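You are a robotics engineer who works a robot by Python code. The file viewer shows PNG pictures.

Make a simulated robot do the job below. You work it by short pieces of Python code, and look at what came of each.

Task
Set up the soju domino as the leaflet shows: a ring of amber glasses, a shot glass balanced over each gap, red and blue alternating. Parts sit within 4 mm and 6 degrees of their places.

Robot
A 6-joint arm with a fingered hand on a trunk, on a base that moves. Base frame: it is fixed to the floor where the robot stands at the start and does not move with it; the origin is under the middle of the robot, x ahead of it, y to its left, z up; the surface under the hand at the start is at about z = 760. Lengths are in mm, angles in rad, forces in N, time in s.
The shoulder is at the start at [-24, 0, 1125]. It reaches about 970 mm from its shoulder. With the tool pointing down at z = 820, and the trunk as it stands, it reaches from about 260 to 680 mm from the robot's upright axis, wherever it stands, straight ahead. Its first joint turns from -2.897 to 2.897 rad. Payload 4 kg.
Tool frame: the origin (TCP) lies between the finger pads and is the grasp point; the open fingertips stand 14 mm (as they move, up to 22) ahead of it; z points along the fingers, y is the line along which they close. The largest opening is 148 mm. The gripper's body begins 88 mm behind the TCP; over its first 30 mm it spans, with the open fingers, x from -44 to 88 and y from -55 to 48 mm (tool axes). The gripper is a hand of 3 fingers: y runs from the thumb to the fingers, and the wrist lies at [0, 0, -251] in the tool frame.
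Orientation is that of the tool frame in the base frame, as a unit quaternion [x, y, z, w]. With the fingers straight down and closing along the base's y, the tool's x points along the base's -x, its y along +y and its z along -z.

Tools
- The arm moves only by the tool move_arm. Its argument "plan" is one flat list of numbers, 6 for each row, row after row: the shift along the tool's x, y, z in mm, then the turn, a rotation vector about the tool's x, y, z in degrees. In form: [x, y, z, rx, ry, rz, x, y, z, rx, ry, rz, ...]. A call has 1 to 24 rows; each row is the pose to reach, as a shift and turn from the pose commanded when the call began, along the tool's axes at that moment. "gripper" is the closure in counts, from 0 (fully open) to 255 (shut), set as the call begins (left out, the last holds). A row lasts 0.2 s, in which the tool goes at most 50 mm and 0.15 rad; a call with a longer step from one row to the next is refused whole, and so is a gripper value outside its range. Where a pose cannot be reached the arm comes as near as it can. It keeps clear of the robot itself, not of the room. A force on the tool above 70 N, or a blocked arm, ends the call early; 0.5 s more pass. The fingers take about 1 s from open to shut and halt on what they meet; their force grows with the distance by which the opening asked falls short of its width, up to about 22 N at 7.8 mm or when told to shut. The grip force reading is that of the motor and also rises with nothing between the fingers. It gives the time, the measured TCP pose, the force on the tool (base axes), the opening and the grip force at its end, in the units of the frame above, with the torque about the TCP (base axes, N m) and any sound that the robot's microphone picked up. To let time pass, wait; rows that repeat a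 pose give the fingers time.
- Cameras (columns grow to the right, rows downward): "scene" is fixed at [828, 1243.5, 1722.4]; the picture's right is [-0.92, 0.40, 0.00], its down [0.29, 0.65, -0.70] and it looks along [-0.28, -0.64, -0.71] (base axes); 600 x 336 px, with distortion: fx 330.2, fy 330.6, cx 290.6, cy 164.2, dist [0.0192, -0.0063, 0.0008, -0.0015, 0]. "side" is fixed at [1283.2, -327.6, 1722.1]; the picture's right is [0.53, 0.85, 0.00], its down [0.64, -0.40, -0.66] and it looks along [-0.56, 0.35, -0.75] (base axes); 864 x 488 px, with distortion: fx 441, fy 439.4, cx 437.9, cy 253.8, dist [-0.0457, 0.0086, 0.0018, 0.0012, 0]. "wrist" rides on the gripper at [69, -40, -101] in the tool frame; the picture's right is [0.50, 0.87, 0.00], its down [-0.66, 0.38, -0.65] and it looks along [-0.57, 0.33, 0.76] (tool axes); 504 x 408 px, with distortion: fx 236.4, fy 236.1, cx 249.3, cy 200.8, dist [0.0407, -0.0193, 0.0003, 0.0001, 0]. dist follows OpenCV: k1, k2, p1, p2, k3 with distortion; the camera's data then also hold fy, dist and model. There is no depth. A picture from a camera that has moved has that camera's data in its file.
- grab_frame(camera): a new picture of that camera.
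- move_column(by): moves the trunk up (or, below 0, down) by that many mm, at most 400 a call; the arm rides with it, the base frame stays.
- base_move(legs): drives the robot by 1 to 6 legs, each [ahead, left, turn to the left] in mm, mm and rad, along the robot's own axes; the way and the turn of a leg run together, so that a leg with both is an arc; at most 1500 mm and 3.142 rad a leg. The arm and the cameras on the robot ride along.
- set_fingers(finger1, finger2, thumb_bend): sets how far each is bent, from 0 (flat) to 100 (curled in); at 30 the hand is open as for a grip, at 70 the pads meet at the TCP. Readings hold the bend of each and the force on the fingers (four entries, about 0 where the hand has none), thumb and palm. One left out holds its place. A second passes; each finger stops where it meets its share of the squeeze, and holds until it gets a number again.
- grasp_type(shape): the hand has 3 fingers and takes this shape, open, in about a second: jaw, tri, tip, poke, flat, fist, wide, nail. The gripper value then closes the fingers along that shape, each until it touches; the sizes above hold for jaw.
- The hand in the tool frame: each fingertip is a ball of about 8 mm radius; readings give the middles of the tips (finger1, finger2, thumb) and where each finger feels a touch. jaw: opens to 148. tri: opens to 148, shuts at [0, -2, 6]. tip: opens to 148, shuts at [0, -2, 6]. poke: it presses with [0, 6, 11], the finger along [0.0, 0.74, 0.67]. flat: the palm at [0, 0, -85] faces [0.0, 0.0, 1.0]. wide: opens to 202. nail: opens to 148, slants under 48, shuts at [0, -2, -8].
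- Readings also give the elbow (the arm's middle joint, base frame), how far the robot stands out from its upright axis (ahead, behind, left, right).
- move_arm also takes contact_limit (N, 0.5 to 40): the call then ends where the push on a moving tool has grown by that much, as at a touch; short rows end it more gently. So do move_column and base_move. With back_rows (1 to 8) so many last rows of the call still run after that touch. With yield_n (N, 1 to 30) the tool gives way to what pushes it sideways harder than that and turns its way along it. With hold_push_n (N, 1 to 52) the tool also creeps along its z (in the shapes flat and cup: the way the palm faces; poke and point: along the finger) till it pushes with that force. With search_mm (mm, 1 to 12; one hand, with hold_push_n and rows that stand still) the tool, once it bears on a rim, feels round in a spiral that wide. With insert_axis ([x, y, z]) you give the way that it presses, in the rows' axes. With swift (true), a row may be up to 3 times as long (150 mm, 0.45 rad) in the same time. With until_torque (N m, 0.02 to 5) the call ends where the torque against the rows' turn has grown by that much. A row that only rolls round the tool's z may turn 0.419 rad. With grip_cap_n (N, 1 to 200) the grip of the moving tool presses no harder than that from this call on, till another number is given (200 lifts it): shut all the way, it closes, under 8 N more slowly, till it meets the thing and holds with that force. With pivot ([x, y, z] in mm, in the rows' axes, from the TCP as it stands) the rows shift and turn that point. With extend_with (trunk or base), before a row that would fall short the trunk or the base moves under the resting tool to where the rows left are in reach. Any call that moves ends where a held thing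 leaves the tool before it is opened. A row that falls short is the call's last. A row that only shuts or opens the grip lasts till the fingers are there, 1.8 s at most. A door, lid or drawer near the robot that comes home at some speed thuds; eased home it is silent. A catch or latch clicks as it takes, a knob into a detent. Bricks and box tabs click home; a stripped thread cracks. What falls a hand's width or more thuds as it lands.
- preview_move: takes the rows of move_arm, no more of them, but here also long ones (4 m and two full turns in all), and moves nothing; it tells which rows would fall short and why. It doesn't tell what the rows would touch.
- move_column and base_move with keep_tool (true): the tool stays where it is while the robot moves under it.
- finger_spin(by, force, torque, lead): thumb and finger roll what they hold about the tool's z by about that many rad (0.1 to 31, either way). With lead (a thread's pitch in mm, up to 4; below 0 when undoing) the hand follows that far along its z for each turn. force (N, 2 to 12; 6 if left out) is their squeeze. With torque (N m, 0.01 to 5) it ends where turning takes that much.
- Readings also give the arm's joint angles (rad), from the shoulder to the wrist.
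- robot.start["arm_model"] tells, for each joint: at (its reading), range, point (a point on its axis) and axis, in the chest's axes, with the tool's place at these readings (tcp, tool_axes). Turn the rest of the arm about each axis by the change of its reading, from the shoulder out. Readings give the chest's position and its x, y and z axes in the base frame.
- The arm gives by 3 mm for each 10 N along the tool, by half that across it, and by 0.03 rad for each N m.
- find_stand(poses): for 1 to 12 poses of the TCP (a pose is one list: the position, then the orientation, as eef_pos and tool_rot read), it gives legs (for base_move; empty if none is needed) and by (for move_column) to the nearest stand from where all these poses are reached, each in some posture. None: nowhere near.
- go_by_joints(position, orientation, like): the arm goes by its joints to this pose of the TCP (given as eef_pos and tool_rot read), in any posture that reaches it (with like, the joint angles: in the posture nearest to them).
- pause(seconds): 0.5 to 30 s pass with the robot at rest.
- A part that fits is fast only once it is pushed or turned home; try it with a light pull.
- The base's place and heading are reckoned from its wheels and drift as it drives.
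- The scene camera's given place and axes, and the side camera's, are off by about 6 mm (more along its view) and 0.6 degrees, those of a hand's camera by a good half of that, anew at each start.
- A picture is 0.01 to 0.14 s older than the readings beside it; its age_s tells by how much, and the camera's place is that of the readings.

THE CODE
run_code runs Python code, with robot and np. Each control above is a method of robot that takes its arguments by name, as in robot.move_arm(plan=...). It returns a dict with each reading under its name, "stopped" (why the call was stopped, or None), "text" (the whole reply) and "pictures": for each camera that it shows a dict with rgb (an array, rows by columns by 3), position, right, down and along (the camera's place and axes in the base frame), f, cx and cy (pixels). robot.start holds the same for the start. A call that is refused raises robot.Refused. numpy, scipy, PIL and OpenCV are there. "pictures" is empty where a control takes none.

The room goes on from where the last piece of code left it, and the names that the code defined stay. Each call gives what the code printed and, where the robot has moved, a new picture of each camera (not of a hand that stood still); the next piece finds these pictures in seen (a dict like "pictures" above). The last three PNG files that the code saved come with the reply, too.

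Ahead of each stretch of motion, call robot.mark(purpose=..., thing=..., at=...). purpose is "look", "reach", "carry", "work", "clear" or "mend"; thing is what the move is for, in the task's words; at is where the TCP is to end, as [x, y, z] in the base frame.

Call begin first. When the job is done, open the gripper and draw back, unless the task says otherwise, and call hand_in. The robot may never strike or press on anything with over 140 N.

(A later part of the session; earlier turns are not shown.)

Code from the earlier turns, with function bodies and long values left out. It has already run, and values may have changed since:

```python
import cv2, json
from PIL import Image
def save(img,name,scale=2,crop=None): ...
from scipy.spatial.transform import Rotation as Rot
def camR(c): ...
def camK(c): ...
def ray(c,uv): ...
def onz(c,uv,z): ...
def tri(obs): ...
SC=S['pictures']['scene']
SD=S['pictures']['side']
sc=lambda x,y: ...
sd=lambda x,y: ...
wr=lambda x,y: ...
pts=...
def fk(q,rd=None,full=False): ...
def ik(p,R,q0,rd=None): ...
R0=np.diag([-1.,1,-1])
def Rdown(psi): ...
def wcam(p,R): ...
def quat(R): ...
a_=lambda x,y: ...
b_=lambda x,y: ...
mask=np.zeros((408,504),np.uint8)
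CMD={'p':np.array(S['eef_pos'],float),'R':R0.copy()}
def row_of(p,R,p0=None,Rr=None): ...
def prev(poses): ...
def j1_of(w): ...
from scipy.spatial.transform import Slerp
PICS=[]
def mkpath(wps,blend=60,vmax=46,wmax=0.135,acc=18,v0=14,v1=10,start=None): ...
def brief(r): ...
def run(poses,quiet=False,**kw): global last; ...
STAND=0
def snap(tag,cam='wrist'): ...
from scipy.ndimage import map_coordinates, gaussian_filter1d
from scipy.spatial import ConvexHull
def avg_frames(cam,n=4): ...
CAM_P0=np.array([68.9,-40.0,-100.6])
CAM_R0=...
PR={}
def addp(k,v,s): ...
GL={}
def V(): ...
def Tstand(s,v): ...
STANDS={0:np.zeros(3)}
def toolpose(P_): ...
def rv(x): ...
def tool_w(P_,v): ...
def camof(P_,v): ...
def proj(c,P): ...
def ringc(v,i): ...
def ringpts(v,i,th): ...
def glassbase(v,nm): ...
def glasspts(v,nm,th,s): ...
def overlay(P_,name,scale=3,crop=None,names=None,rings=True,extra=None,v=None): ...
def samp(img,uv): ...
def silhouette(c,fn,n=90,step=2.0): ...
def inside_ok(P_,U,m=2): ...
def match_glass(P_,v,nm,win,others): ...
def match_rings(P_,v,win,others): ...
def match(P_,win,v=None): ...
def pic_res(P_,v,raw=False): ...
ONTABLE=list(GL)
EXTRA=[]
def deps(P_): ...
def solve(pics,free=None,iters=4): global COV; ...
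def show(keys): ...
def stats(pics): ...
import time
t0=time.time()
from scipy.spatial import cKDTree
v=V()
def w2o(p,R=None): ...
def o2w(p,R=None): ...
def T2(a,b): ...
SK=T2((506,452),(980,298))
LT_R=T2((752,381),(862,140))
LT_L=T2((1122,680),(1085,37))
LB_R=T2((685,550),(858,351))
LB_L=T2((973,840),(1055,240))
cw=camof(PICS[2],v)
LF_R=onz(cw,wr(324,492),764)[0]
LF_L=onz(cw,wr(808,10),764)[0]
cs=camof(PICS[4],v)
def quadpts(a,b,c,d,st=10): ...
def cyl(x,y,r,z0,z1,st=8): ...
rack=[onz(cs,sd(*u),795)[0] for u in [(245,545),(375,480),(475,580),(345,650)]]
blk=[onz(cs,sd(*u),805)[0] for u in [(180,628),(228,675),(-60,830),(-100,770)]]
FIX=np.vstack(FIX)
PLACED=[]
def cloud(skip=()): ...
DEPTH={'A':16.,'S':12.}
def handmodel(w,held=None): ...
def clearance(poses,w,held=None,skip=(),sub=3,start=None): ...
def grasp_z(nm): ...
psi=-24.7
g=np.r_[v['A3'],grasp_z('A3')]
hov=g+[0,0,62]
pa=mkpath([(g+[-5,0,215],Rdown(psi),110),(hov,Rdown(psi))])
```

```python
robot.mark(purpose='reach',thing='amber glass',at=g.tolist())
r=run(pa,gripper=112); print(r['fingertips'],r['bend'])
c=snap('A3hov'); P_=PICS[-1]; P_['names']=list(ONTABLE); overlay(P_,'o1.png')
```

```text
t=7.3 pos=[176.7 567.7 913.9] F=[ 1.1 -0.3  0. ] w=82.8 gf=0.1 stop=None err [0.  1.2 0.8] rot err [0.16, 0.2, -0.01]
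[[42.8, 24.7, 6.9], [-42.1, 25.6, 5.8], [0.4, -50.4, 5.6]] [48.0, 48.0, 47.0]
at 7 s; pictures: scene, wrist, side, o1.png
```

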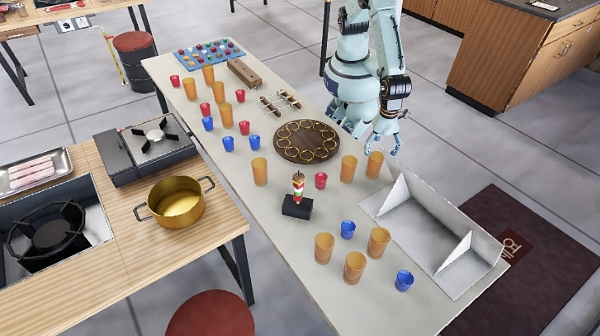

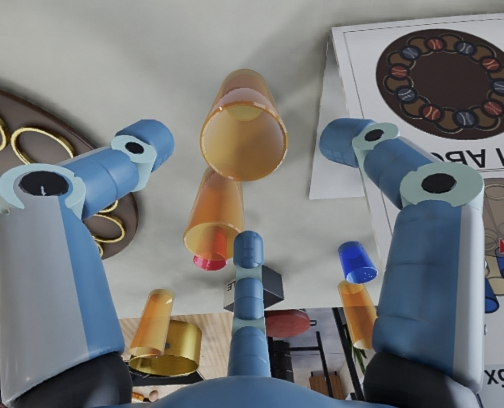

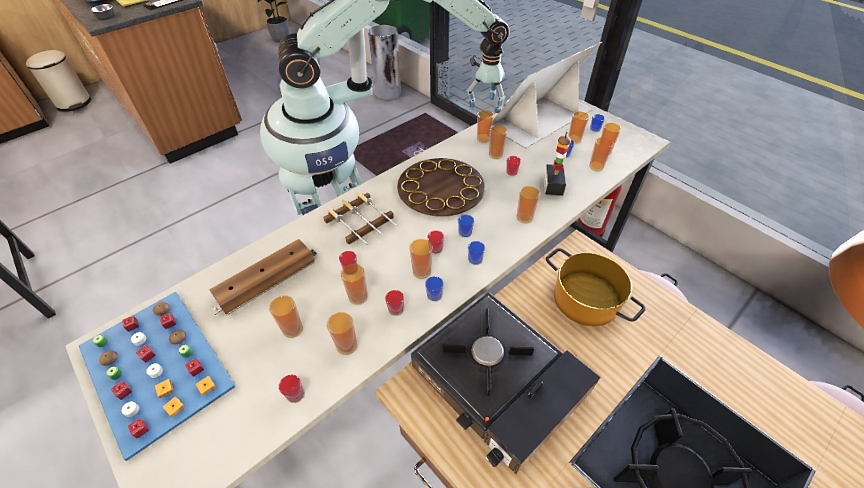

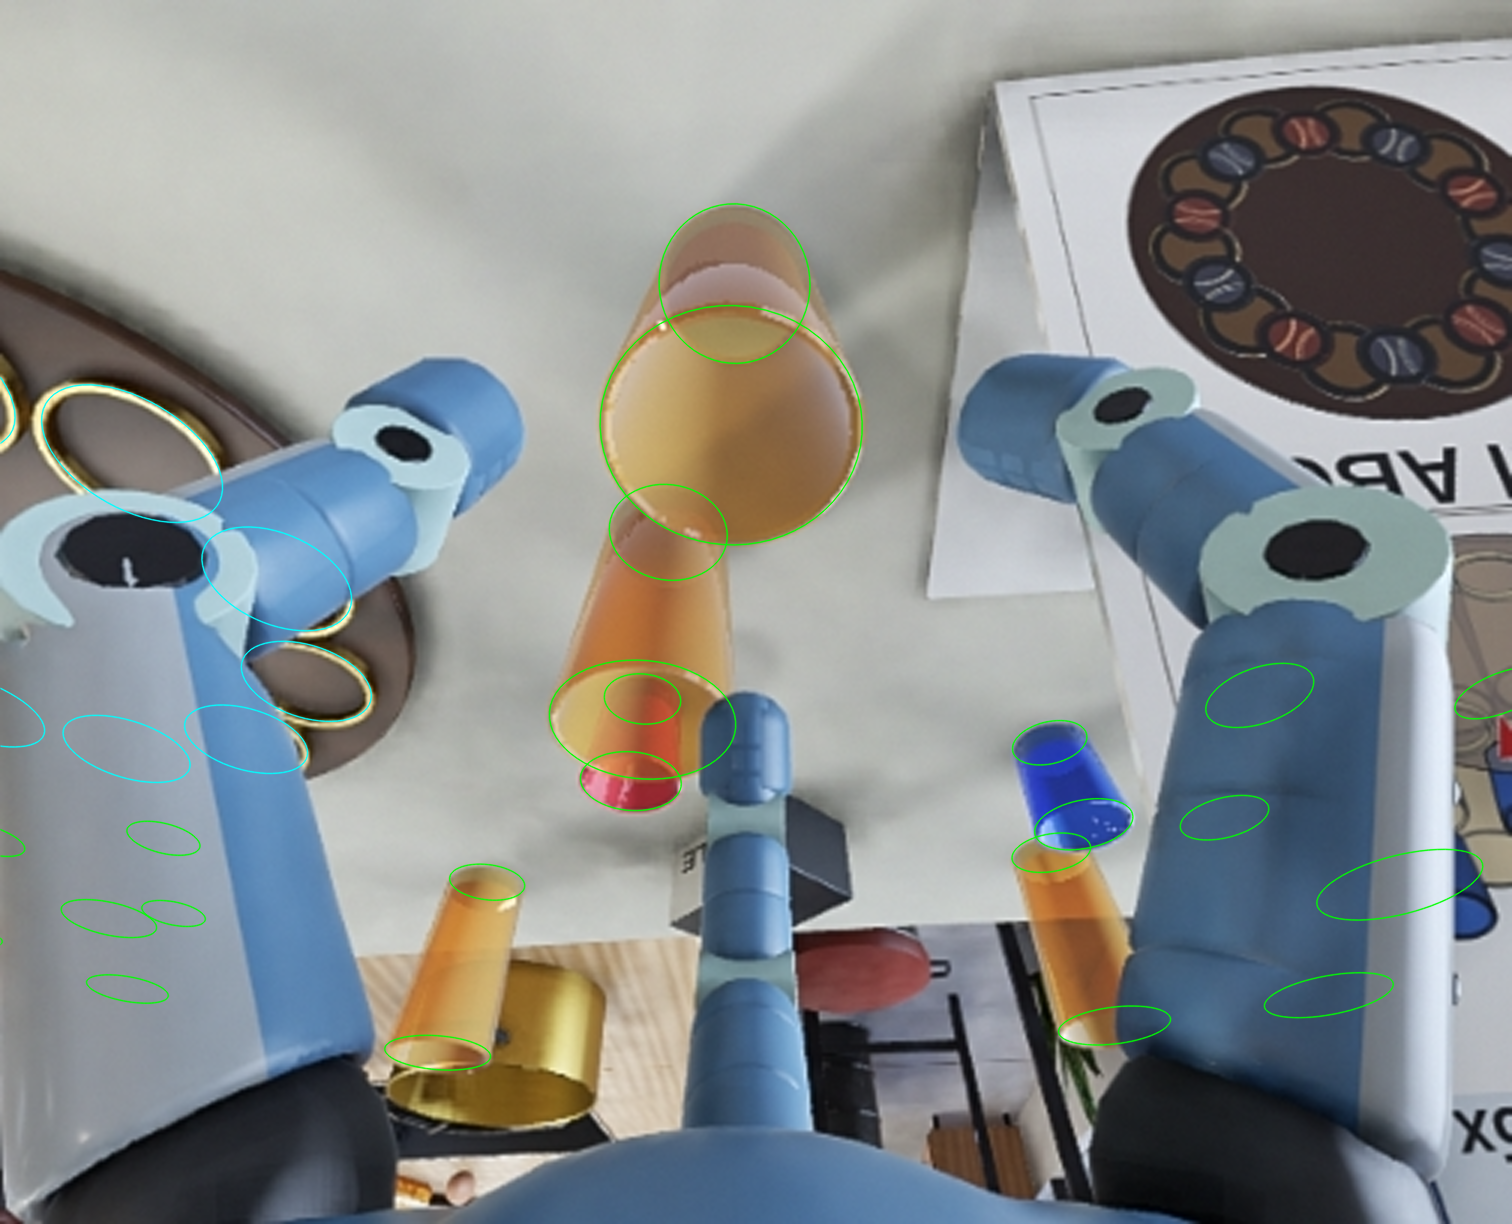

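```python
ct=camof(P_,V()); pt,Rt_=tool_w(P_,V())
def tool_ray(uv): return Rt_.T@(ct['position']-pt),Rt_.T@ray(ct,uv)[0]
for nm,uv,a,off in [('knuckle L',(130,550),270,9),('dip L',(403,443),270,7),('knuckle R',(1318,549),30,9),('dip R',(1122,405),30,7)]:
    o,d=tool_ray(wr(*uv)); e=np.array([np.cos(np.radians(a)),np.sin(np.radians(a)),0]); n=np.array([-e[1],e[0],0]); n*=np.sign(n@o)
    X=o+d*(off-n@o)/(n@d); print(nm,X@e,X[2])
def fingermask(P_):
    v=V(); c=camof(P_,v); p,R=tool_w(P_,v); m=np.zeros((408,504),np.uint8)
    for poly in [[(0,170),(30,160),(70,165),(88,190),(84,220),(110,260),(128,360),(135,408),(0,408)],[(398,185),(415,162),(470,160),(500,180),(496,408),(360,408),(372,325),(398,210)],[(230,318),(267,318),(272,408),(224,408)],[(130,408),(200,372),(300,372),(370,408)]]:
        cv2.fillPoly(m,[np.array(poly,np.int32)],1)
    sph=np.array([[np.cos(a)*np.cos(b),np.sin(a)*np.cos(b),np.sin(b)] for a in np.linspace(0,6.28,16) for b in np.linspace(-1.5,1.5,9)])
    for tip in P_['rd']['fingertips']:
        tip=np.array(tip); e=np.r_[tip[:2],0]; rt=np.linalg.norm(e); e/=rt
        ch=[tip,e*(rt+2)+[0,0,-11],e*max(62,rt*.5+30)+[0,0,-41]]
        for a,b in zip(ch[:-1],ch[1:]):
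            X=np.vstack([a+10.5*sph,b+10.5*sph])@R.T+p; cv2.fillConvexPoly(m,cv2.convexHull(proj(c,X).astype(np.int32)),1)
    P_['mask']=m; return m
m=fingermask(P_); im=P_['c']['rgb'].copy(); im[m>0]=im[m>0]//2+np.array([100,0,0],np.uint8); save(im,'m.png',2)
P_['step']=4.
for win in (3,2): match(P_,win); solve(PICS,iters=2)
stats([P_]); show(['wrist','tray','tz','A','S','A3','A2','pic_A3hov'])
save(seen['side']['rgb'],'s.png',8,(440,10,540,150))
```

```text
knuckle L 65.44273252853321 -48.89432089414465
dip L 53.670978148284284 -15.93864679839011
knuckle R 64.61881683105105 -48.88908109359833
dip R 61.30204815834018 -13.672359247201086
A3hov A1:22/0.16 A2:26/0.30 A3:59/0.27 A4:13/0.18 R1:11/0.26 B1:26/0.10 rings:34/0.18
wrist [-0.61, 2.54, 0.95, 0.46, -0.26, -0.35] +- [1.42, 1.41, 1.53, 0.07, 0.08, 0.08]
tray [327.5, 284.15, 779.82, 103.29, -6.73, 28.04] +- [1.36, 1.19, 1.71, 0.2, 0.1, 0.08]
tz [763.69] +- [1.75]
A [25.2, 29.47, 103.92] +- [0.23, 0.19, 0.5]
S [19.97, 23.59, 51.46] +- [0.27, 0.26, 0.48]
A3 [176.99, 566.62] +- [1.42, 1.27]
A2 [280.26, 546.15] +- [1.34, 1.18]
pic_A3hov [-0.13, 0.04, -0.32, -0.01, 0.04, -0.04] +- [0.46, 0.51, 0.46, 0.06, 0.06, 0.05]
at 7 s; pictures: m.png, s.png
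```

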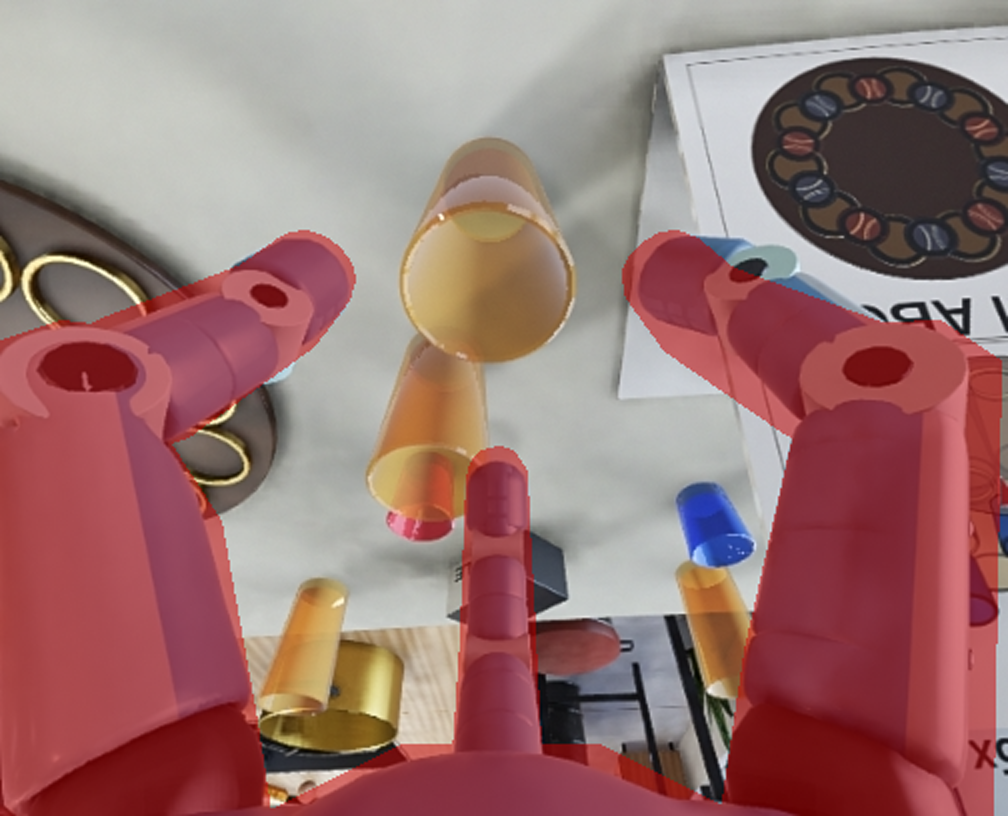

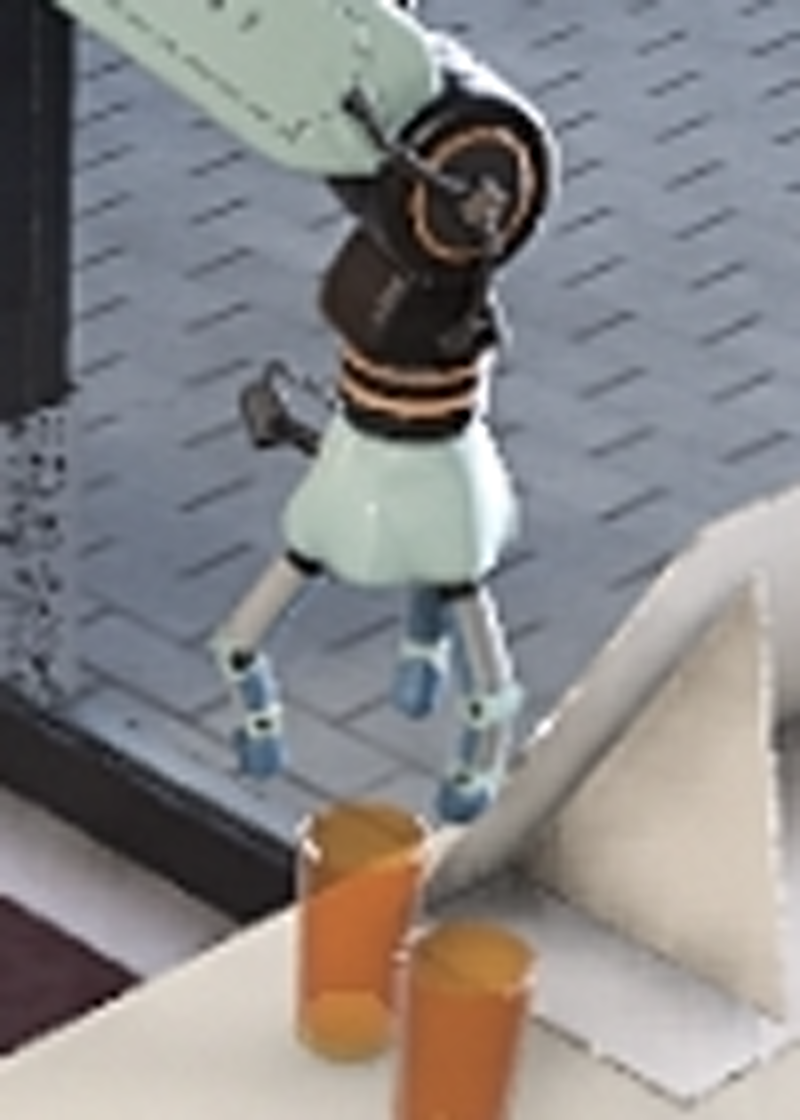

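```python
def handmodel(w,held=None):
    o=[]
    for a in np.radians([30,150,270]):
        e=np.array([np.cos(a),np.sin(a),0]); rt=w/2+8; rd_=rt+11; rk=max(65,rt-15)
        for z,r,q in [(6,rt,9),(-4,(rt+rd_)/2,9.5),(-15,rd_,10),(-26,(2*rd_+rk)/3,10),(-38,(rd_+2*rk)/3,10),(-49,rk,12),(-62,rk-9,12),(-75,rk-18,13),(-88,38,14)]: o.append([*(e*r+[0,0,z]),q])
    for a in np.radians(np.arange(0,360,30)):
        for z in (-103,-120,-140): o.append([38*np.cos(a),38*np.sin(a),z,17])
    o+=[[72,-42,-108,28],[0,0,-170,45],[0,0,-205,55],[0,0,-251,75]]
    if held:
        rb,rt,h=V()[held]
        for s in np.linspace(0,1,12):
            for a in np.radians(np.arange(0,360,15)): r=rb+(rt-rb)*s; o.append([r*np.cos(a),r*np.sin(a),h*(1-s)-DEPTH[held],0])
    return np.array(o)
def fingermask(P_):
    v=V(); c=camof(P_,v); p,R=tool_w(P_,v); m=np.zeros((408,504),np.uint8)
    for poly in [[(0,170),(30,160),(70,165),(88,190),(84,220),(110,260),(128,360),(135,408),(0,408)],[(398,185),(415,162),(470,160),(500,180),(496,408),(360,408),(372,325),(398,210)],[(230,318),(267,318),(272,408),(224,408)],[(130,408),(200,372),(300,372),(370,408)]]:
        cv2.fillPoly(m,[np.array(poly,np.int32)],1)
    sph=np.array([[np.cos(a)*np.cos(b),np.sin(a)*np.cos(b),np.sin(b)] for a in np.linspace(0,6.28,16) for b in np.linspace(-1.5,1.5,9)])
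    for tip in P_['rd']['fingertips']:
        tip=np.array(tip); e=np.r_[tip[:2],0]; rt=np.linalg.norm(e); e/=rt
        ch=[tip,e*(rt+3)+[0,0,-15],e*(rt+12)+[0,0,-14],e*65+[0,0,-49]]
        for a,b in [(ch[0],ch[1]),(ch[0],ch[2]),(ch[1],ch[3]),(ch[2],ch[3])]:
            X=np.vstack([a+10*sph,b+10*sph])@R.T+p; cv2.fillConvexPoly(m,cv2.convexHull(proj(c,X).astype(np.int32)),1)
    P_['mask']=m; return m
def circ3(T):
    T=np.array(T)[:,:2]; A=2*(T[1:]-T[0]); b=(T[1:]**2).sum(1)-(T[0]**2).sum(); c=np.linalg.solve(A,b); return c,np.linalg.norm(T[0]-c)
v=V(); g=np.r_[v['A3'],grasp_z('A3')]
pa=mkpath([(g,Rdown(psi))]); print(clearance(pa,83))
r=run(pa); 
r=run([(g,Rdown(psi))],gripper=255,grip_cap_n=10); print(r['text']); print(circ3(r['fingertips']))
c=snap('A3grip'); P_=PICS[-1]; P_['names']=list(ONTABLE); overlay(P_,'o1.png')
```

```text
[19.6 11.1 10.9]
t=8.3 pos=[175.3 566.8 852.4] F=[ 0.2  0.3 -0.1] w=82.8 gf=0.0 stop=None err [-1.7  0.2  0.8] rot err [0.16, 0.2, -0.01]
t=10.1 pos=[175.3 566.7 852. ] F=[0.3 0.1 0.1] w=52.7 gf=9.5 stop=None err [-1.7  0.1  0.4] rot err [0.27, 0.17, -0.01]
t: 10.1
eef_pos: [175.3, 566.7, 852.0]
tool_rot: [0.214, 0.977, 0.002, -0.002]
force: [0.3, 0.1, 0.1]
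mean force: [0.08, 0.02, -0.07]
wrist_torque: [-0.04, 0.04, 0.01]
gripper_width: 52.7
grasp_force: 9.5
shape: jaw
bend: [56.0, 57.0, 56.0]
finger forces: [9.5, 8.8, 0.0, 0.1, 9.6, 0.0]
fingertips: [[30.7, 17.2, 6.9], [-28.2, 15.2, 6.0], [-0.1, -33.1, 5.6]]
touch: [[24.4, 13.8, 4.1], [-24.5, 14.0, 4.3], [0.4, -29.3, 4.9]]
joint angles: [-1.225, 0.899, 0.0, 1.393, -0.168, 0.81, 0.201]
elbow: [109.8, 295.1, 1312.3]
joints allow a turn about the tool's z of: [2.793, -3.142]
trunk travel left (down, up): [-275.0, 42.0]
robot x, y, heading: [1.6, 1.3, -0.0]
stands out: [260.0, 278.0, 631.0, 260.0]
chest position: [-54.1, 0.0, 1129.4]
chest axes: [[0.9912, 0.0, -0.1323], [0.0, 1.0, -0.0001], [0.1323, 0.0001, 0.9912]]
(array([1.8, 0.3]), np.float64(33.47641186881995))
at 10 s; pictures: scene, wrist, side, o1.png
```

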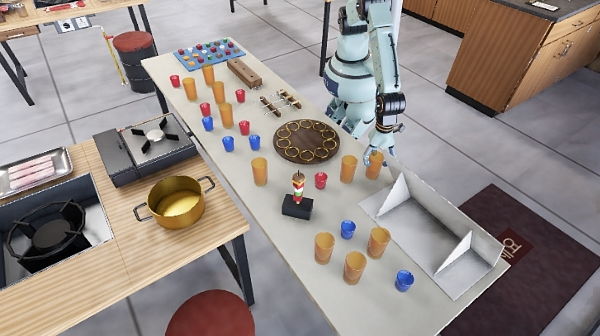

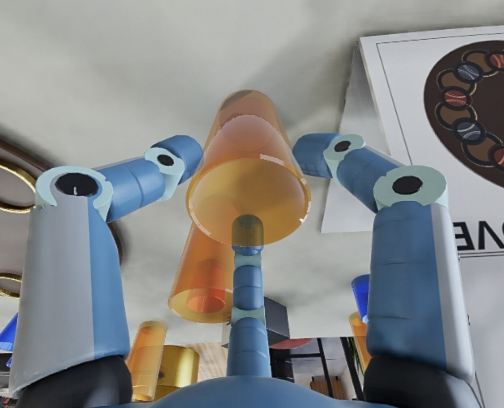

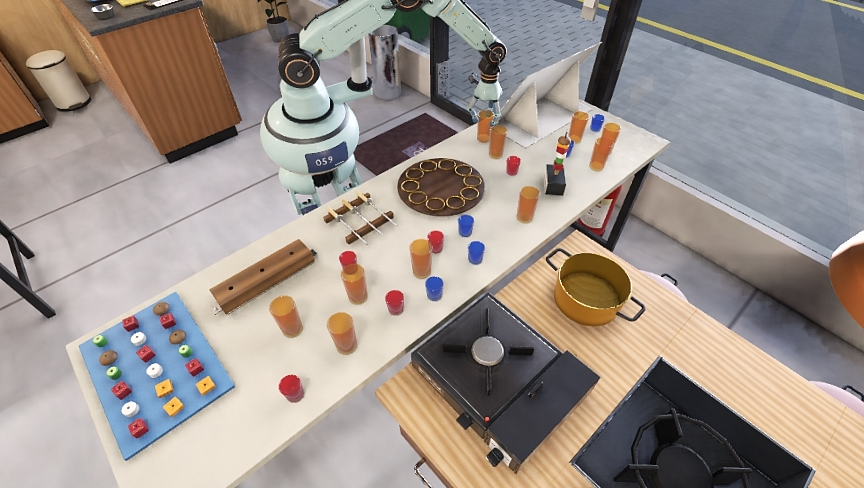

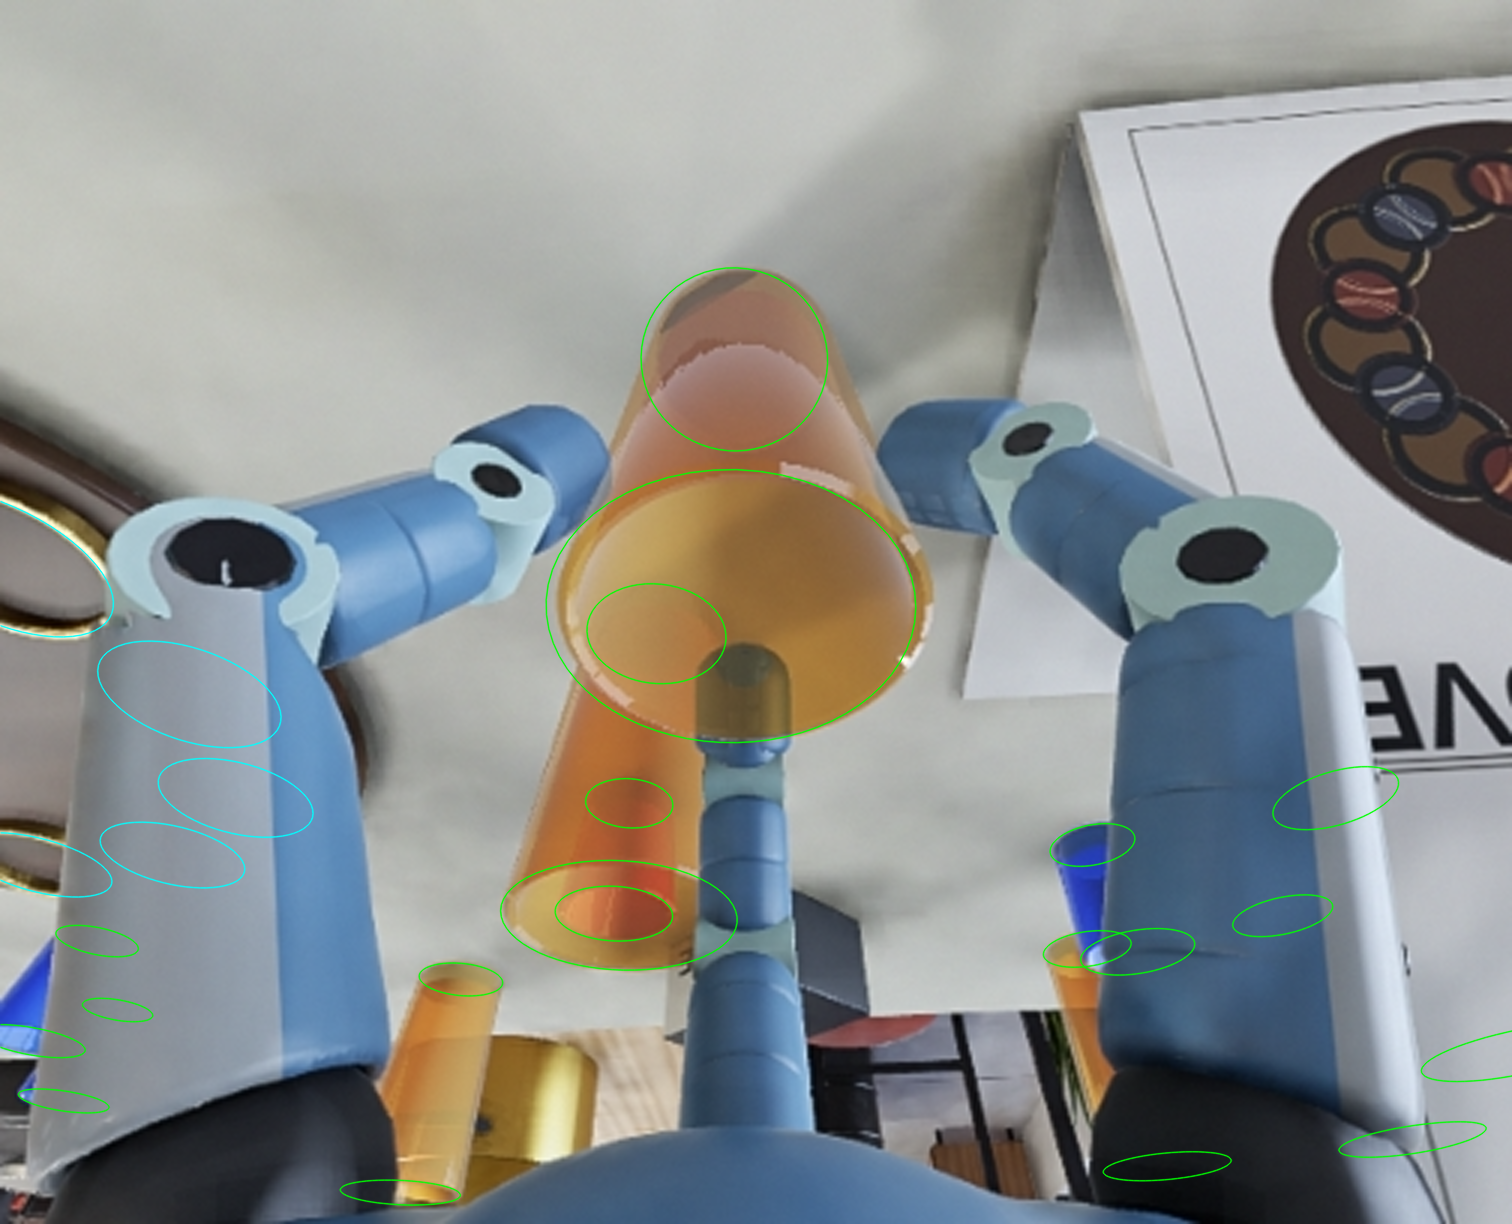

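```python
HELD={}
_glasspts0=glasspts
def held_local(v,nm,th,s):
    rb,rt,h=v[GL[nm]]; x,y,zt,ax,ay=v[nm]; r=rb+(rt-rb)*s
    X=np.stack([r*np.cos(th),r*np.sin(th),zt+h*(1-s)-5],-1)   # zt: rim height in the tool frame; pivot at the fingertips
    return X@rv([ax,ay,0]).T+[x,y,5]
def glasspts(v,nm,th,s):
    if nm not in HELD: return _glasspts0(v,nm,th,s)
    p,R=tool_w(HELD[nm],v); return held_local(v,nm,th,s)@R.T+p
def held_bottom_local(v,nm):
    th=np.array([0,np.pi]); return held_local(v,nm,th,0*th).mean(0)
def held_bottom(v,nm): p,R=tool_w(HELD[nm],v); return R@held_bottom_local(v,nm)+p
def add_held(P_,obj,init=None,sig=None):
    nm=obj[0]+'h_'+P_['tag']; HELD[nm]=P_; GL[nm]=GL[obj]
    addp(nm,[0,0,-DEPTH[GL[obj]],0,0],[.6,.6,2.5,1.5,1.5] if sig is None else sig)
    if init is not None: PR[nm][0][:]=init
    P_['held']=nm; return nm
def lab(img): return cv2.cvtColor(img.astype(np.float32)/255,cv2.COLOR_RGB2Lab)
def match_edges(P_,v,nm,t,s,U,N,win,thr=1.0):
    L=P_.setdefault('lab',lab(P_['c']['rgb'])); d=np.arange(-win-2.5,win+2.51,.25); Q=U[:,None]+N[:,None]*d[None,:,None]
    g=np.sqrt(sum((w*gaussian_filter1d(samp(L[...,k],Q),2.5,axis=1,order=1)*4)**2 for k,w in enumerate((.8,1,1))))
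    g[:,:10]=0; g[:,-10:]=0; j=(g*np.exp(-.5*(d/win)**2)).argmax(1); ii=np.arange(len(j))
    for _ in range(4): j=np.clip(j+np.where(g[ii,j+1]>g[ii,j],1,np.where(g[ii,j-1]>g[ii,j],-1,0)),1,len(d)-2)
    a,b,c_=g[ii,j-1],g[ii,j],g[ii,j+1]; E=U+N*(d[j]+.25*np.clip(.5*(a-c_)/(a-2*b+c_-1e-9),-.5,.5))[:,None]
    ok=(b>thr)&(j>10)&(j<len(d)-11)&inside_ok(P_,E)
    return ok,E
def match_held(P_,v,win):
    nm=P_['held']; c=camof(P_,v); t,s,U,N,hull=silhouette(c,lambda t,s:glasspts(v,nm,t,s),n=180,step=3.)
    th=np.linspace(0,2*np.pi,120,endpoint=False); Ur=proj(c,glasspts(v,nm,th,1+0*th)); T=np.roll(Ur,-1,0)-np.roll(Ur,1,0)
    Nr=np.c_[T[:,1],-T[:,0]]; Nr/=np.linalg.norm(Nr,axis=1)[:,None]; Nr*=np.sign(((Ur-Ur.mean(0))*Nr).sum(1))[:,None]
    ok,E=match_edges(P_,v,nm,t,s,U,N,win,2.0)
    return [('g',nm,t[ok],s[ok],E[ok],N[ok])] if ok.sum()>5 else []
def match(P_,win,v=None):
    v=v or V(); c=camof(P_,v); oth={}
    if 'names' not in P_: P_['names']=list(ONTABLE)+list(PLACED)
    if P_['cam']=='wrist' and 'pic_'+P_['tag'] not in PR: addp('pic_'+P_['tag'],np.zeros(6),[.6,.6,.6,.07,.07,.07])
    for nm in P_['names']+([P_['held']] if 'held' in P_ else []):
        sl=silhouette(c,lambda t,s:glasspts(v,nm,t,s))
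        if sl is not None: oth[nm]=sl[4].astype(np.float32)
    M=[match_glass(P_,v,nm,win,oth) for nm in oth if nm not in HELD]
    if P_.get('rings',True): M.append(match_rings(P_,v,win,oth))
    if 'held' in P_: M+=match_held(P_,v,P_.get('hwin',win))
    P_['M']=[m for m in M if m is not None]
def overlay2(P_,name,scale=3,crop=None,extra=None):
    im=overlay(P_,name,scale,crop,names=P_['names']+([P_['held']] if 'held' in P_ else []),extra=extra); x0,y0=(crop[:2] if crop else (0,0))
    for m in P_.get('M',[]):
        for e in m[4]: cv2.circle(im,tuple((((e-[x0,y0]+.5)*scale-.5)*16).astype(int).tolist()),24,(255,0,0),-1,cv2.LINE_AA,4)
    Image.fromarray(im).save(name)
def fingermask(P_):
    v=V(); c=camof(P_,v); p,R=tool_w(P_,v); m=np.zeros((408,504),np.uint8)
    for poly in [[(128,360),(135,408),(0,408),(0,380),(20,360)],[(370,355),(496,370),(496,408),(360,408)],[(230,308),(267,308),(272,408),(224,408)],[(130,408),(200,372),(300,372),(370,408)]]:
        cv2.fillPoly(m,[np.array(poly,np.int32)],1)
    sph=np.array([[np.cos(a)*np.cos(b),np.sin(a)*np.cos(b),np.sin(b)] for a in np.linspace(0,6.28,16) for b in np.linspace(-1.5,1.5,9)])
    for k,tip in enumerate(P_['rd']['fingertips']):
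        tip=np.array(tip); e=np.r_[tip[:2],0]; rt=np.linalg.norm(e); e/=rt; rk=np.interp(rt,[20,33,50,82],[50,57,65,66])
        if k==1 and 'held' in P_: continue
        ch=[tip+e*1.5,e*(rt+5)+[0,0,-15],e*(rt+12)+[0,0,-14],e*rk+[0,0,-48],e*(rk*.3+22)+[0,0,-86]]
        for a,b,q in [(ch[0],ch[1],9.5),(ch[0],ch[2],9.5),(ch[1],ch[3],10),(ch[2],ch[3],10),(ch[3],ch[3],12),(ch[3],ch[4],10.5)]:
            X=np.vstack([a+q*sph,b+q*sph])@R.T+p; cv2.fillConvexPoly(m,cv2.convexHull(proj(c,X).astype(np.int32)),1)
    P_['mask']=m; return m
P_=PICS[-1]; P_['names']=[n for n in ONTABLE if n!='A3']; P_['step']=4.; hn=add_held(P_,'A3'); m=fingermask(P_)
EXTRA.append((lambda v,hn=hn:np.array([(held_bottom(v,hn)[2]-v['tz'][0])/.4]),{hn,'tz','A','pic_A3grip'}))
for win in (3,2,2): match(P_,win); solve(PICS,iters=2)
stats([P_]); show(['wrist','tray','tz','A','S','A3','A2',hn,'pic_A3grip']); print(held_bottom_local(V(),hn),held_bottom(V(),hn))
overlay2(P_,'o1.png',5,(140,70,360,330)); im=P_['c']['rgb'].copy(); im[m>0]=im[m>0]//2+np.array([100,0,0],np.uint8); save(im,'m.png',2)
```

```text
A3grip A1:20/0.28 A2:30/0.17 A4:7/0.14 B1:7/0.30 rings:9/0.42 Ah_A3grip:115/0.18
wrist [-0.85, 1.47, 0.88, 0.46, -0.29, -0.32] +- [0.74, 0.64, 1.24, 0.06, 0.06, 0.07]
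tray [327.41, 283.36, 779.69, 103.37, -6.69, 28.06] +- [0.8, 0.64, 1.37, 0.16, 0.09, 0.07]
tz [763.55] +- [1.4]
A [25.23, 29.46, 104.17] +- [0.22, 0.17, 0.45]
S [19.96, 23.62, 51.53] +- [0.26, 0.25, 0.47]
A3 [176.58, 565.85] +- [0.79, 0.68]
A2 [279.95, 545.43] +- [0.76, 0.63]
Ah_A3grip [0.08, 0.2, -16.19, -0.55, -0.69] +- [0.55, 0.54, 1.26, 0.29, 0.41]
pic_A3grip [0.2, -0.26, -0.17, -0.01, -0.01, -0.02] +- [0.49, 0.42, 0.41, 0.06, 0.06, 0.06]
[-0.9  1.  88. ] [176.8 567.8 763.5]
at 10 s; pictures: o1.png, m.png
```

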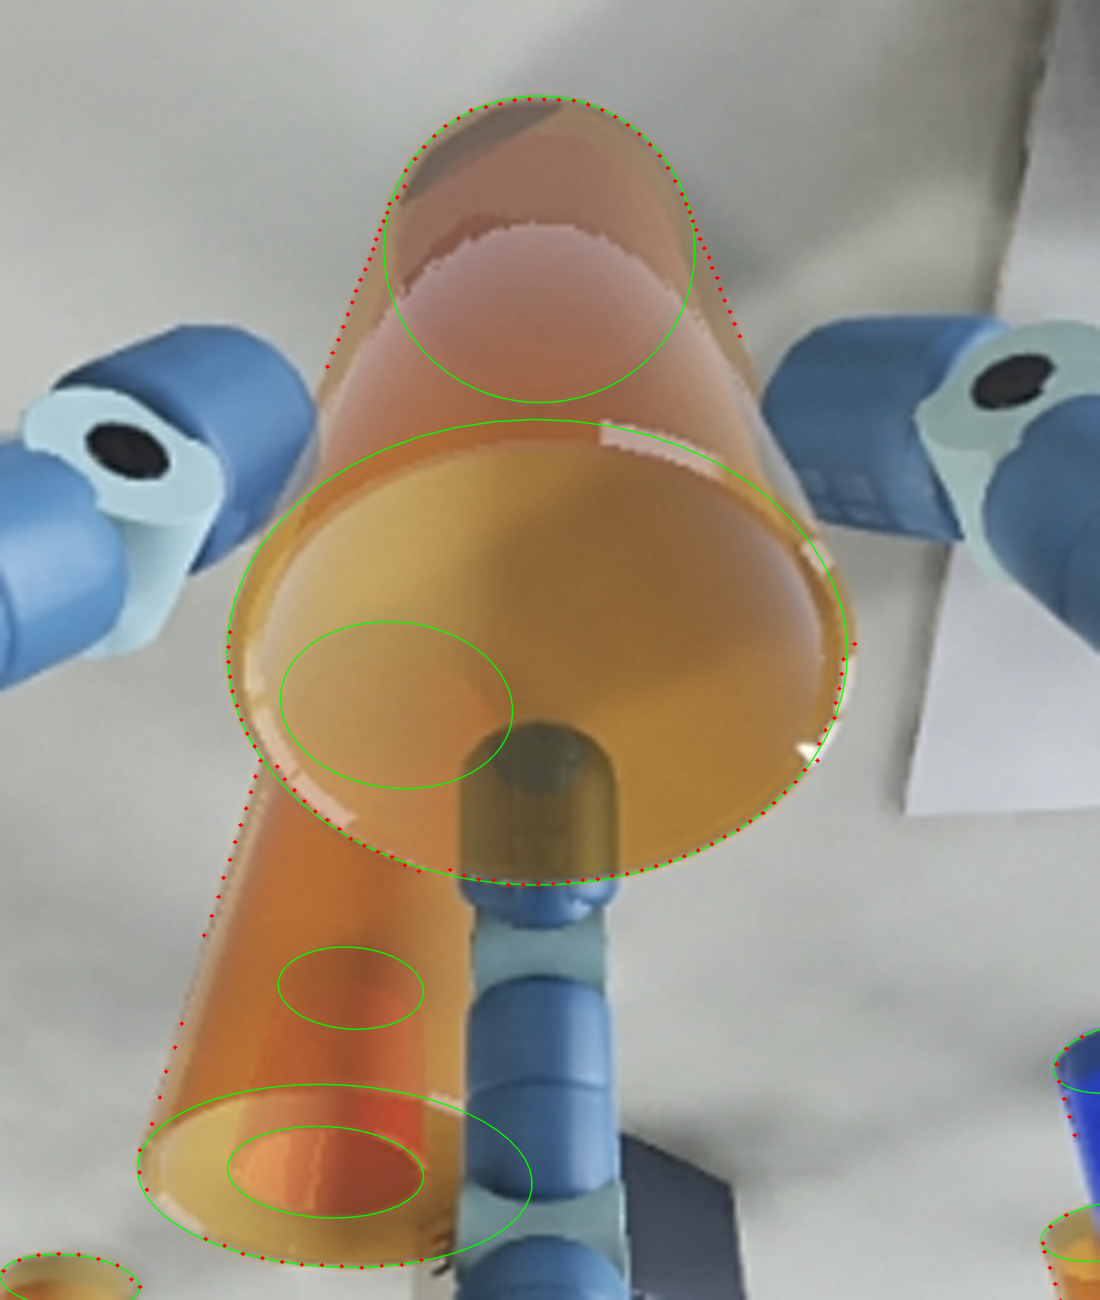

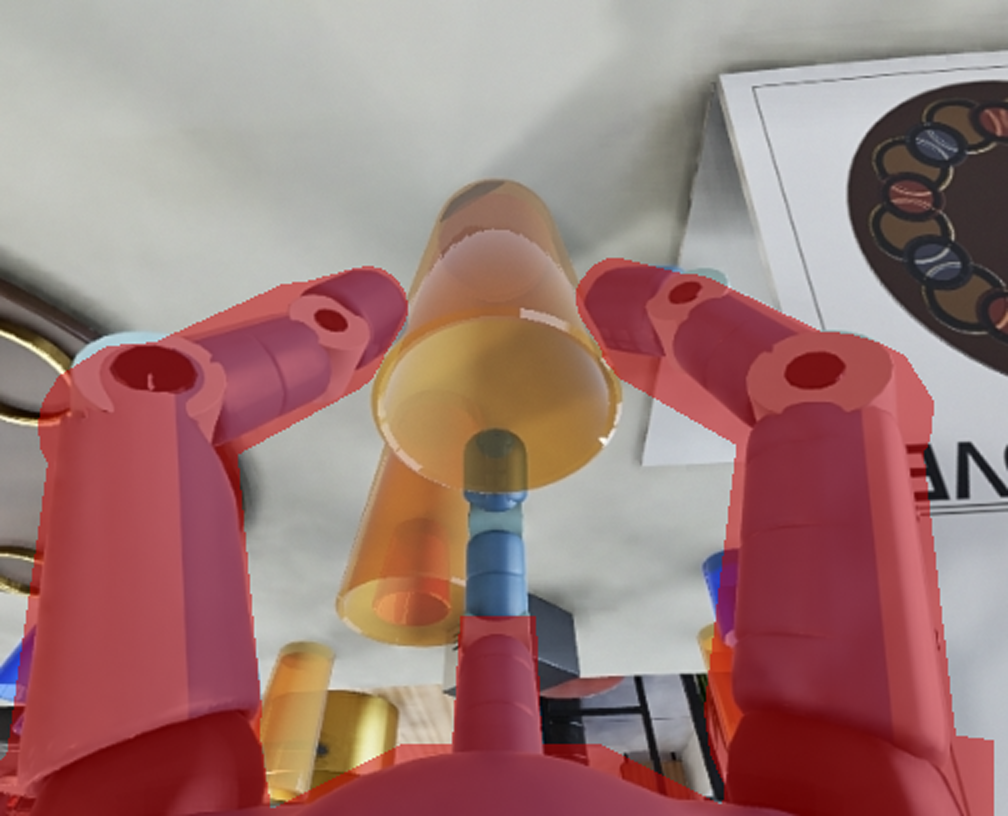

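```python
v=V(); FIX=np.vstack([FIX,cyl(v['tray'][0],v['tray'][1],148,764,779)])
def dense(P,Rs,B,n=400):
    L=[np.linalg.norm(P[i+1]-P[i]) for i in range(len(P)-1)]; cum=np.r_[0,np.cumsum(np.maximum(L,1e-3))]; s=np.linspace(0,cum[-1],n)
    X=np.stack([np.interp(s,cum,[p[k] for p in P]) for k in range(3)],1)
    for i in range(1,len(P)-1):
        b0=min(B[i][0],L[i-1]*(1 if i==1 else .5)); b1=min(B[i][1],L[i]*(1 if i==len(P)-2 else .5))
        if min(b0,b1)<1e-3: continue
        A=P[i]+(P[i-1]-P[i])/L[i-1]*b0; C=P[i]+(P[i+1]-P[i])/L[i]*b1
        m=(s>=cum[i]-b0)&(s<=cum[i]+b1); t=((s[m]-(cum[i]-b0))/(b0+b1))[:,None]; X[m]=(1-t)**2*A+2*t*(1-t)*P[i]+t*t*C
    h=np.r_[0,np.cumsum(np.linalg.norm(np.diff(X[:,:2],axis=0),axis=1))]; f=h/max(h[-1],1e-6) if h[-1]>1 else s/s[-1]
    return X,Slerp([0,1],Rot.from_matrix(Rs))(np.clip(f,0,1))
def clear_dense(X,RR,Hm,T):
    Rs,ts=Tstand(STAND,V()); M=Rs@RR.as_matrix(); Q=np.einsum('nij,kj->nki',M,Hm[:,:3])+(X@Rs.T+ts)[:,None]
    return np.minimum(T.query(Q.reshape(-1,3),distance_upper_bound=140,workers=-1)[0].reshape(len(X),-1)-Hm[:,3],60).min(1)
def timed(X,RR,vcap,vmax=46,wmax=.135,acc=16,v0=12,v1=8):
    dl=np.linalg.norm(np.diff(X,axis=0),axis=1); da=(RR[1:]*RR[:-1].inv()).magnitude(); ds=np.maximum(dl,da*vmax/wmax)+1e-9
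    vv=np.minimum(vmax,vcap).astype(float); vv[0]=min(vv[0],v0); vv[-1]=min(vv[-1],v1)
    for i in range(1,len(vv)): vv[i]=min(vv[i],np.sqrt(vv[i-1]**2+2*acc*ds[i-1]))
    for i in range(len(vv)-2,-1,-1): vv[i]=min(vv[i],np.sqrt(vv[i+1]**2+2*acc*ds[i]))
    T=np.r_[0,np.cumsum(ds/((vv[1:]+vv[:-1])/2))]; n=max(1,int(np.ceil(T[-1]-1e-6))); tt=np.linspace(0,T[-1],n+1)[1:]
    Rr=Slerp(T,RR)(np.clip(tt,0,T[-1])).as_matrix()
    return [(np.array([np.interp(t,T,X[:,k]) for k in range(3)]),R) for t,R in zip(tt,Rr)]
def arc(pe,Re,w,held=None,skip=(),via=(),margin=20,start=None,zmin=None,verbose=True):
    """lowest smooth arc: straight up, over, straight down, with clearance"""
    ps,Rs=start or (CMD['p'],CMD['R']); ps=np.array(ps,float); pe=np.array(pe,float); T=cloud(skip); Hm=handmodel(w,held); best=None
    def vert(p,R):
        X=p+np.outer(np.arange(0,130,8),[0,0,1]); c=clear_dense(X,Rot.from_matrix([R]*len(X)),Hm,T); return c.min()
    c0,c1=vert(ps,Rs),vert(pe,Re); z0=max(ps[2],pe[2]) if zmin is None else zmin
    for zc in np.arange(max(z0,min(ps[2],pe[2])+45),z0+240,12):
        for bh,bv in ((130,130),(90,90),(80,55),(60,35)):
            P=[ps,np.r_[ps[:2],zc]]+[np.r_[q[:2],zc] for q in via]+[np.r_[pe[:2],zc],pe]
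            B=[None,(min(bv,(zc-ps[2])*.8),bh)]+[(150,150)]*len(via)+[(bh,min(bv,(zc-pe[2])*.75)),None]
            X,RR=dense(P,[Rs,Re],B,70); c=clear_dense(X,RR,Hm,T)
            h0=np.linalg.norm(X[:,:2]-ps[:2],axis=1); h1=np.linalg.norm(X[:,:2]-pe[:2],axis=1)
            need=np.minimum(margin,np.minimum(c0-1+.8*h0,c1-1+.8*h1))
            if (c>=need).all():
                cost=np.linalg.norm(np.diff(X,axis=0),axis=1).sum()+(130-bv)*.5
                if best is None or cost<best[0]: best=(cost,P,B,zc,bv)
                break
        if best is not None and zc>best[3]+30: break
    _,P,B,zc,bv=best; X,RR=dense(P,[Rs,Re],B,300); c=clear_dense(X,RR,Hm,T)
    out=timed(X,RR,18+1.3*np.maximum(c,0)); out[-1]=(pe,Re)
    if verbose: print('arc top %.0f blend %d rows %d; end clearances %.1f %.1f'%(zc,bv,len(out),c0,c1))
    return out
def check(pa):
    t=prev(pa if len(pa)<=24 else [pa[int(round(i))] for i in np.linspace(0,len(pa)-1,24)])['text']
    if not t.startswith('every'): raise RuntimeError(t)
def yaw_of(R): M=R@R0.T; return np.degrees(np.arctan2(M[1,0],M[0,0]))
ONTABLE.remove('A3'); ring=2
tgt=ringc(v,ring); bl=held_bottom_local(v,hn); Re=Rdown(psi)
pe=tgt+[0,0,12]-Re@bl
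pa=arc(pe,Re,55,'A'); print(np.array([p for p,R in pa])); check(pa)
robot.mark(purpose='carry',thing='amber glass',at=(pe-[0,0,16]).tolist())
r=run(pa); print(r['text'])
c=snap('A3place'); P_=PICS[-1]; P_['names']=list(ONTABLE); P_['step']=4.; hn0=hn; hn=add_held(P_,'A3',PR[hn0][0]); fingermask(P_)
match(P_,3); overlay2(P_,'o1.png')
```

```text
arc top 993 blend 130 rows 12; end clearances 19.2 12.5
[[177.  566.6 870.1]
 [178.1 565.6 902.7]
 [187.6 556.2 943.2]
 [209.2 534.8 973.6]
 [238.  506.4 988.6]
 [268.7 476.1 992.6]
 [299.6 445.6 991.1]
 [329.8 415.8 982.4]
 [355.9 390.  960.1]
 [368.5 377.6 923.2]
 [369.3 376.8 894.3]
 [369.3 376.8 879.7]]
t=13.0 pos=[367.9 378.1 878.4] F=[ 0.  -0.2 -0.7] w=52.5 gf=10.1 stop=None err [-1.4  1.3 -1.3] rot err [0.02, 0.11, -0.01]
t: 13.0
eef_pos: [367.9, 378.1, 878.4]
tool_rot: [0.214, 0.977, 0.0, -0.001]
force: [0.0, -0.2, -0.7]
wrist_torque: [-0.03, -0.05, -0.02]
gripper_width: 52.5
grasp_force: 10.1
shape: jaw
bend: [56.0, 57.0, 56.0]
finger forces: [9.9, 8.1, 0.1, 0.0, 9.7, 0.0]
fingertips: [[30.7, 17.2, 6.9], [-27.9, 16.9, 4.5], [-0.1, -33.1, 5.6]]
touch: [[25.9, 14.6, 3.9], [-23.3, 13.6, 4.4], [0.9, -28.6, 5.9]]
joint angles: [-0.77, 0.681, 0.0, 1.651, -0.138, 0.719, -0.271]
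elbow: [200.4, 185.4, 1366.4]
joints allow a turn about the tool's z of: [3.142, -2.618]
trunk travel left (down, up): [-275.0, 42.0]
robot x, y, heading: [1.6, 1.3, -0.0]
stands out: [440.0, 278.0, 441.0, 260.0]
chest position: [-54.1, -0.1, 1129.4]
chest axes: [[0.9912, 0.0, -0.1322], [0.0, 1.0, 0.0], [0.1322, 0.0, 0.9912]]
at 13 s; pictures: scene, wrist, side, o1.png
```

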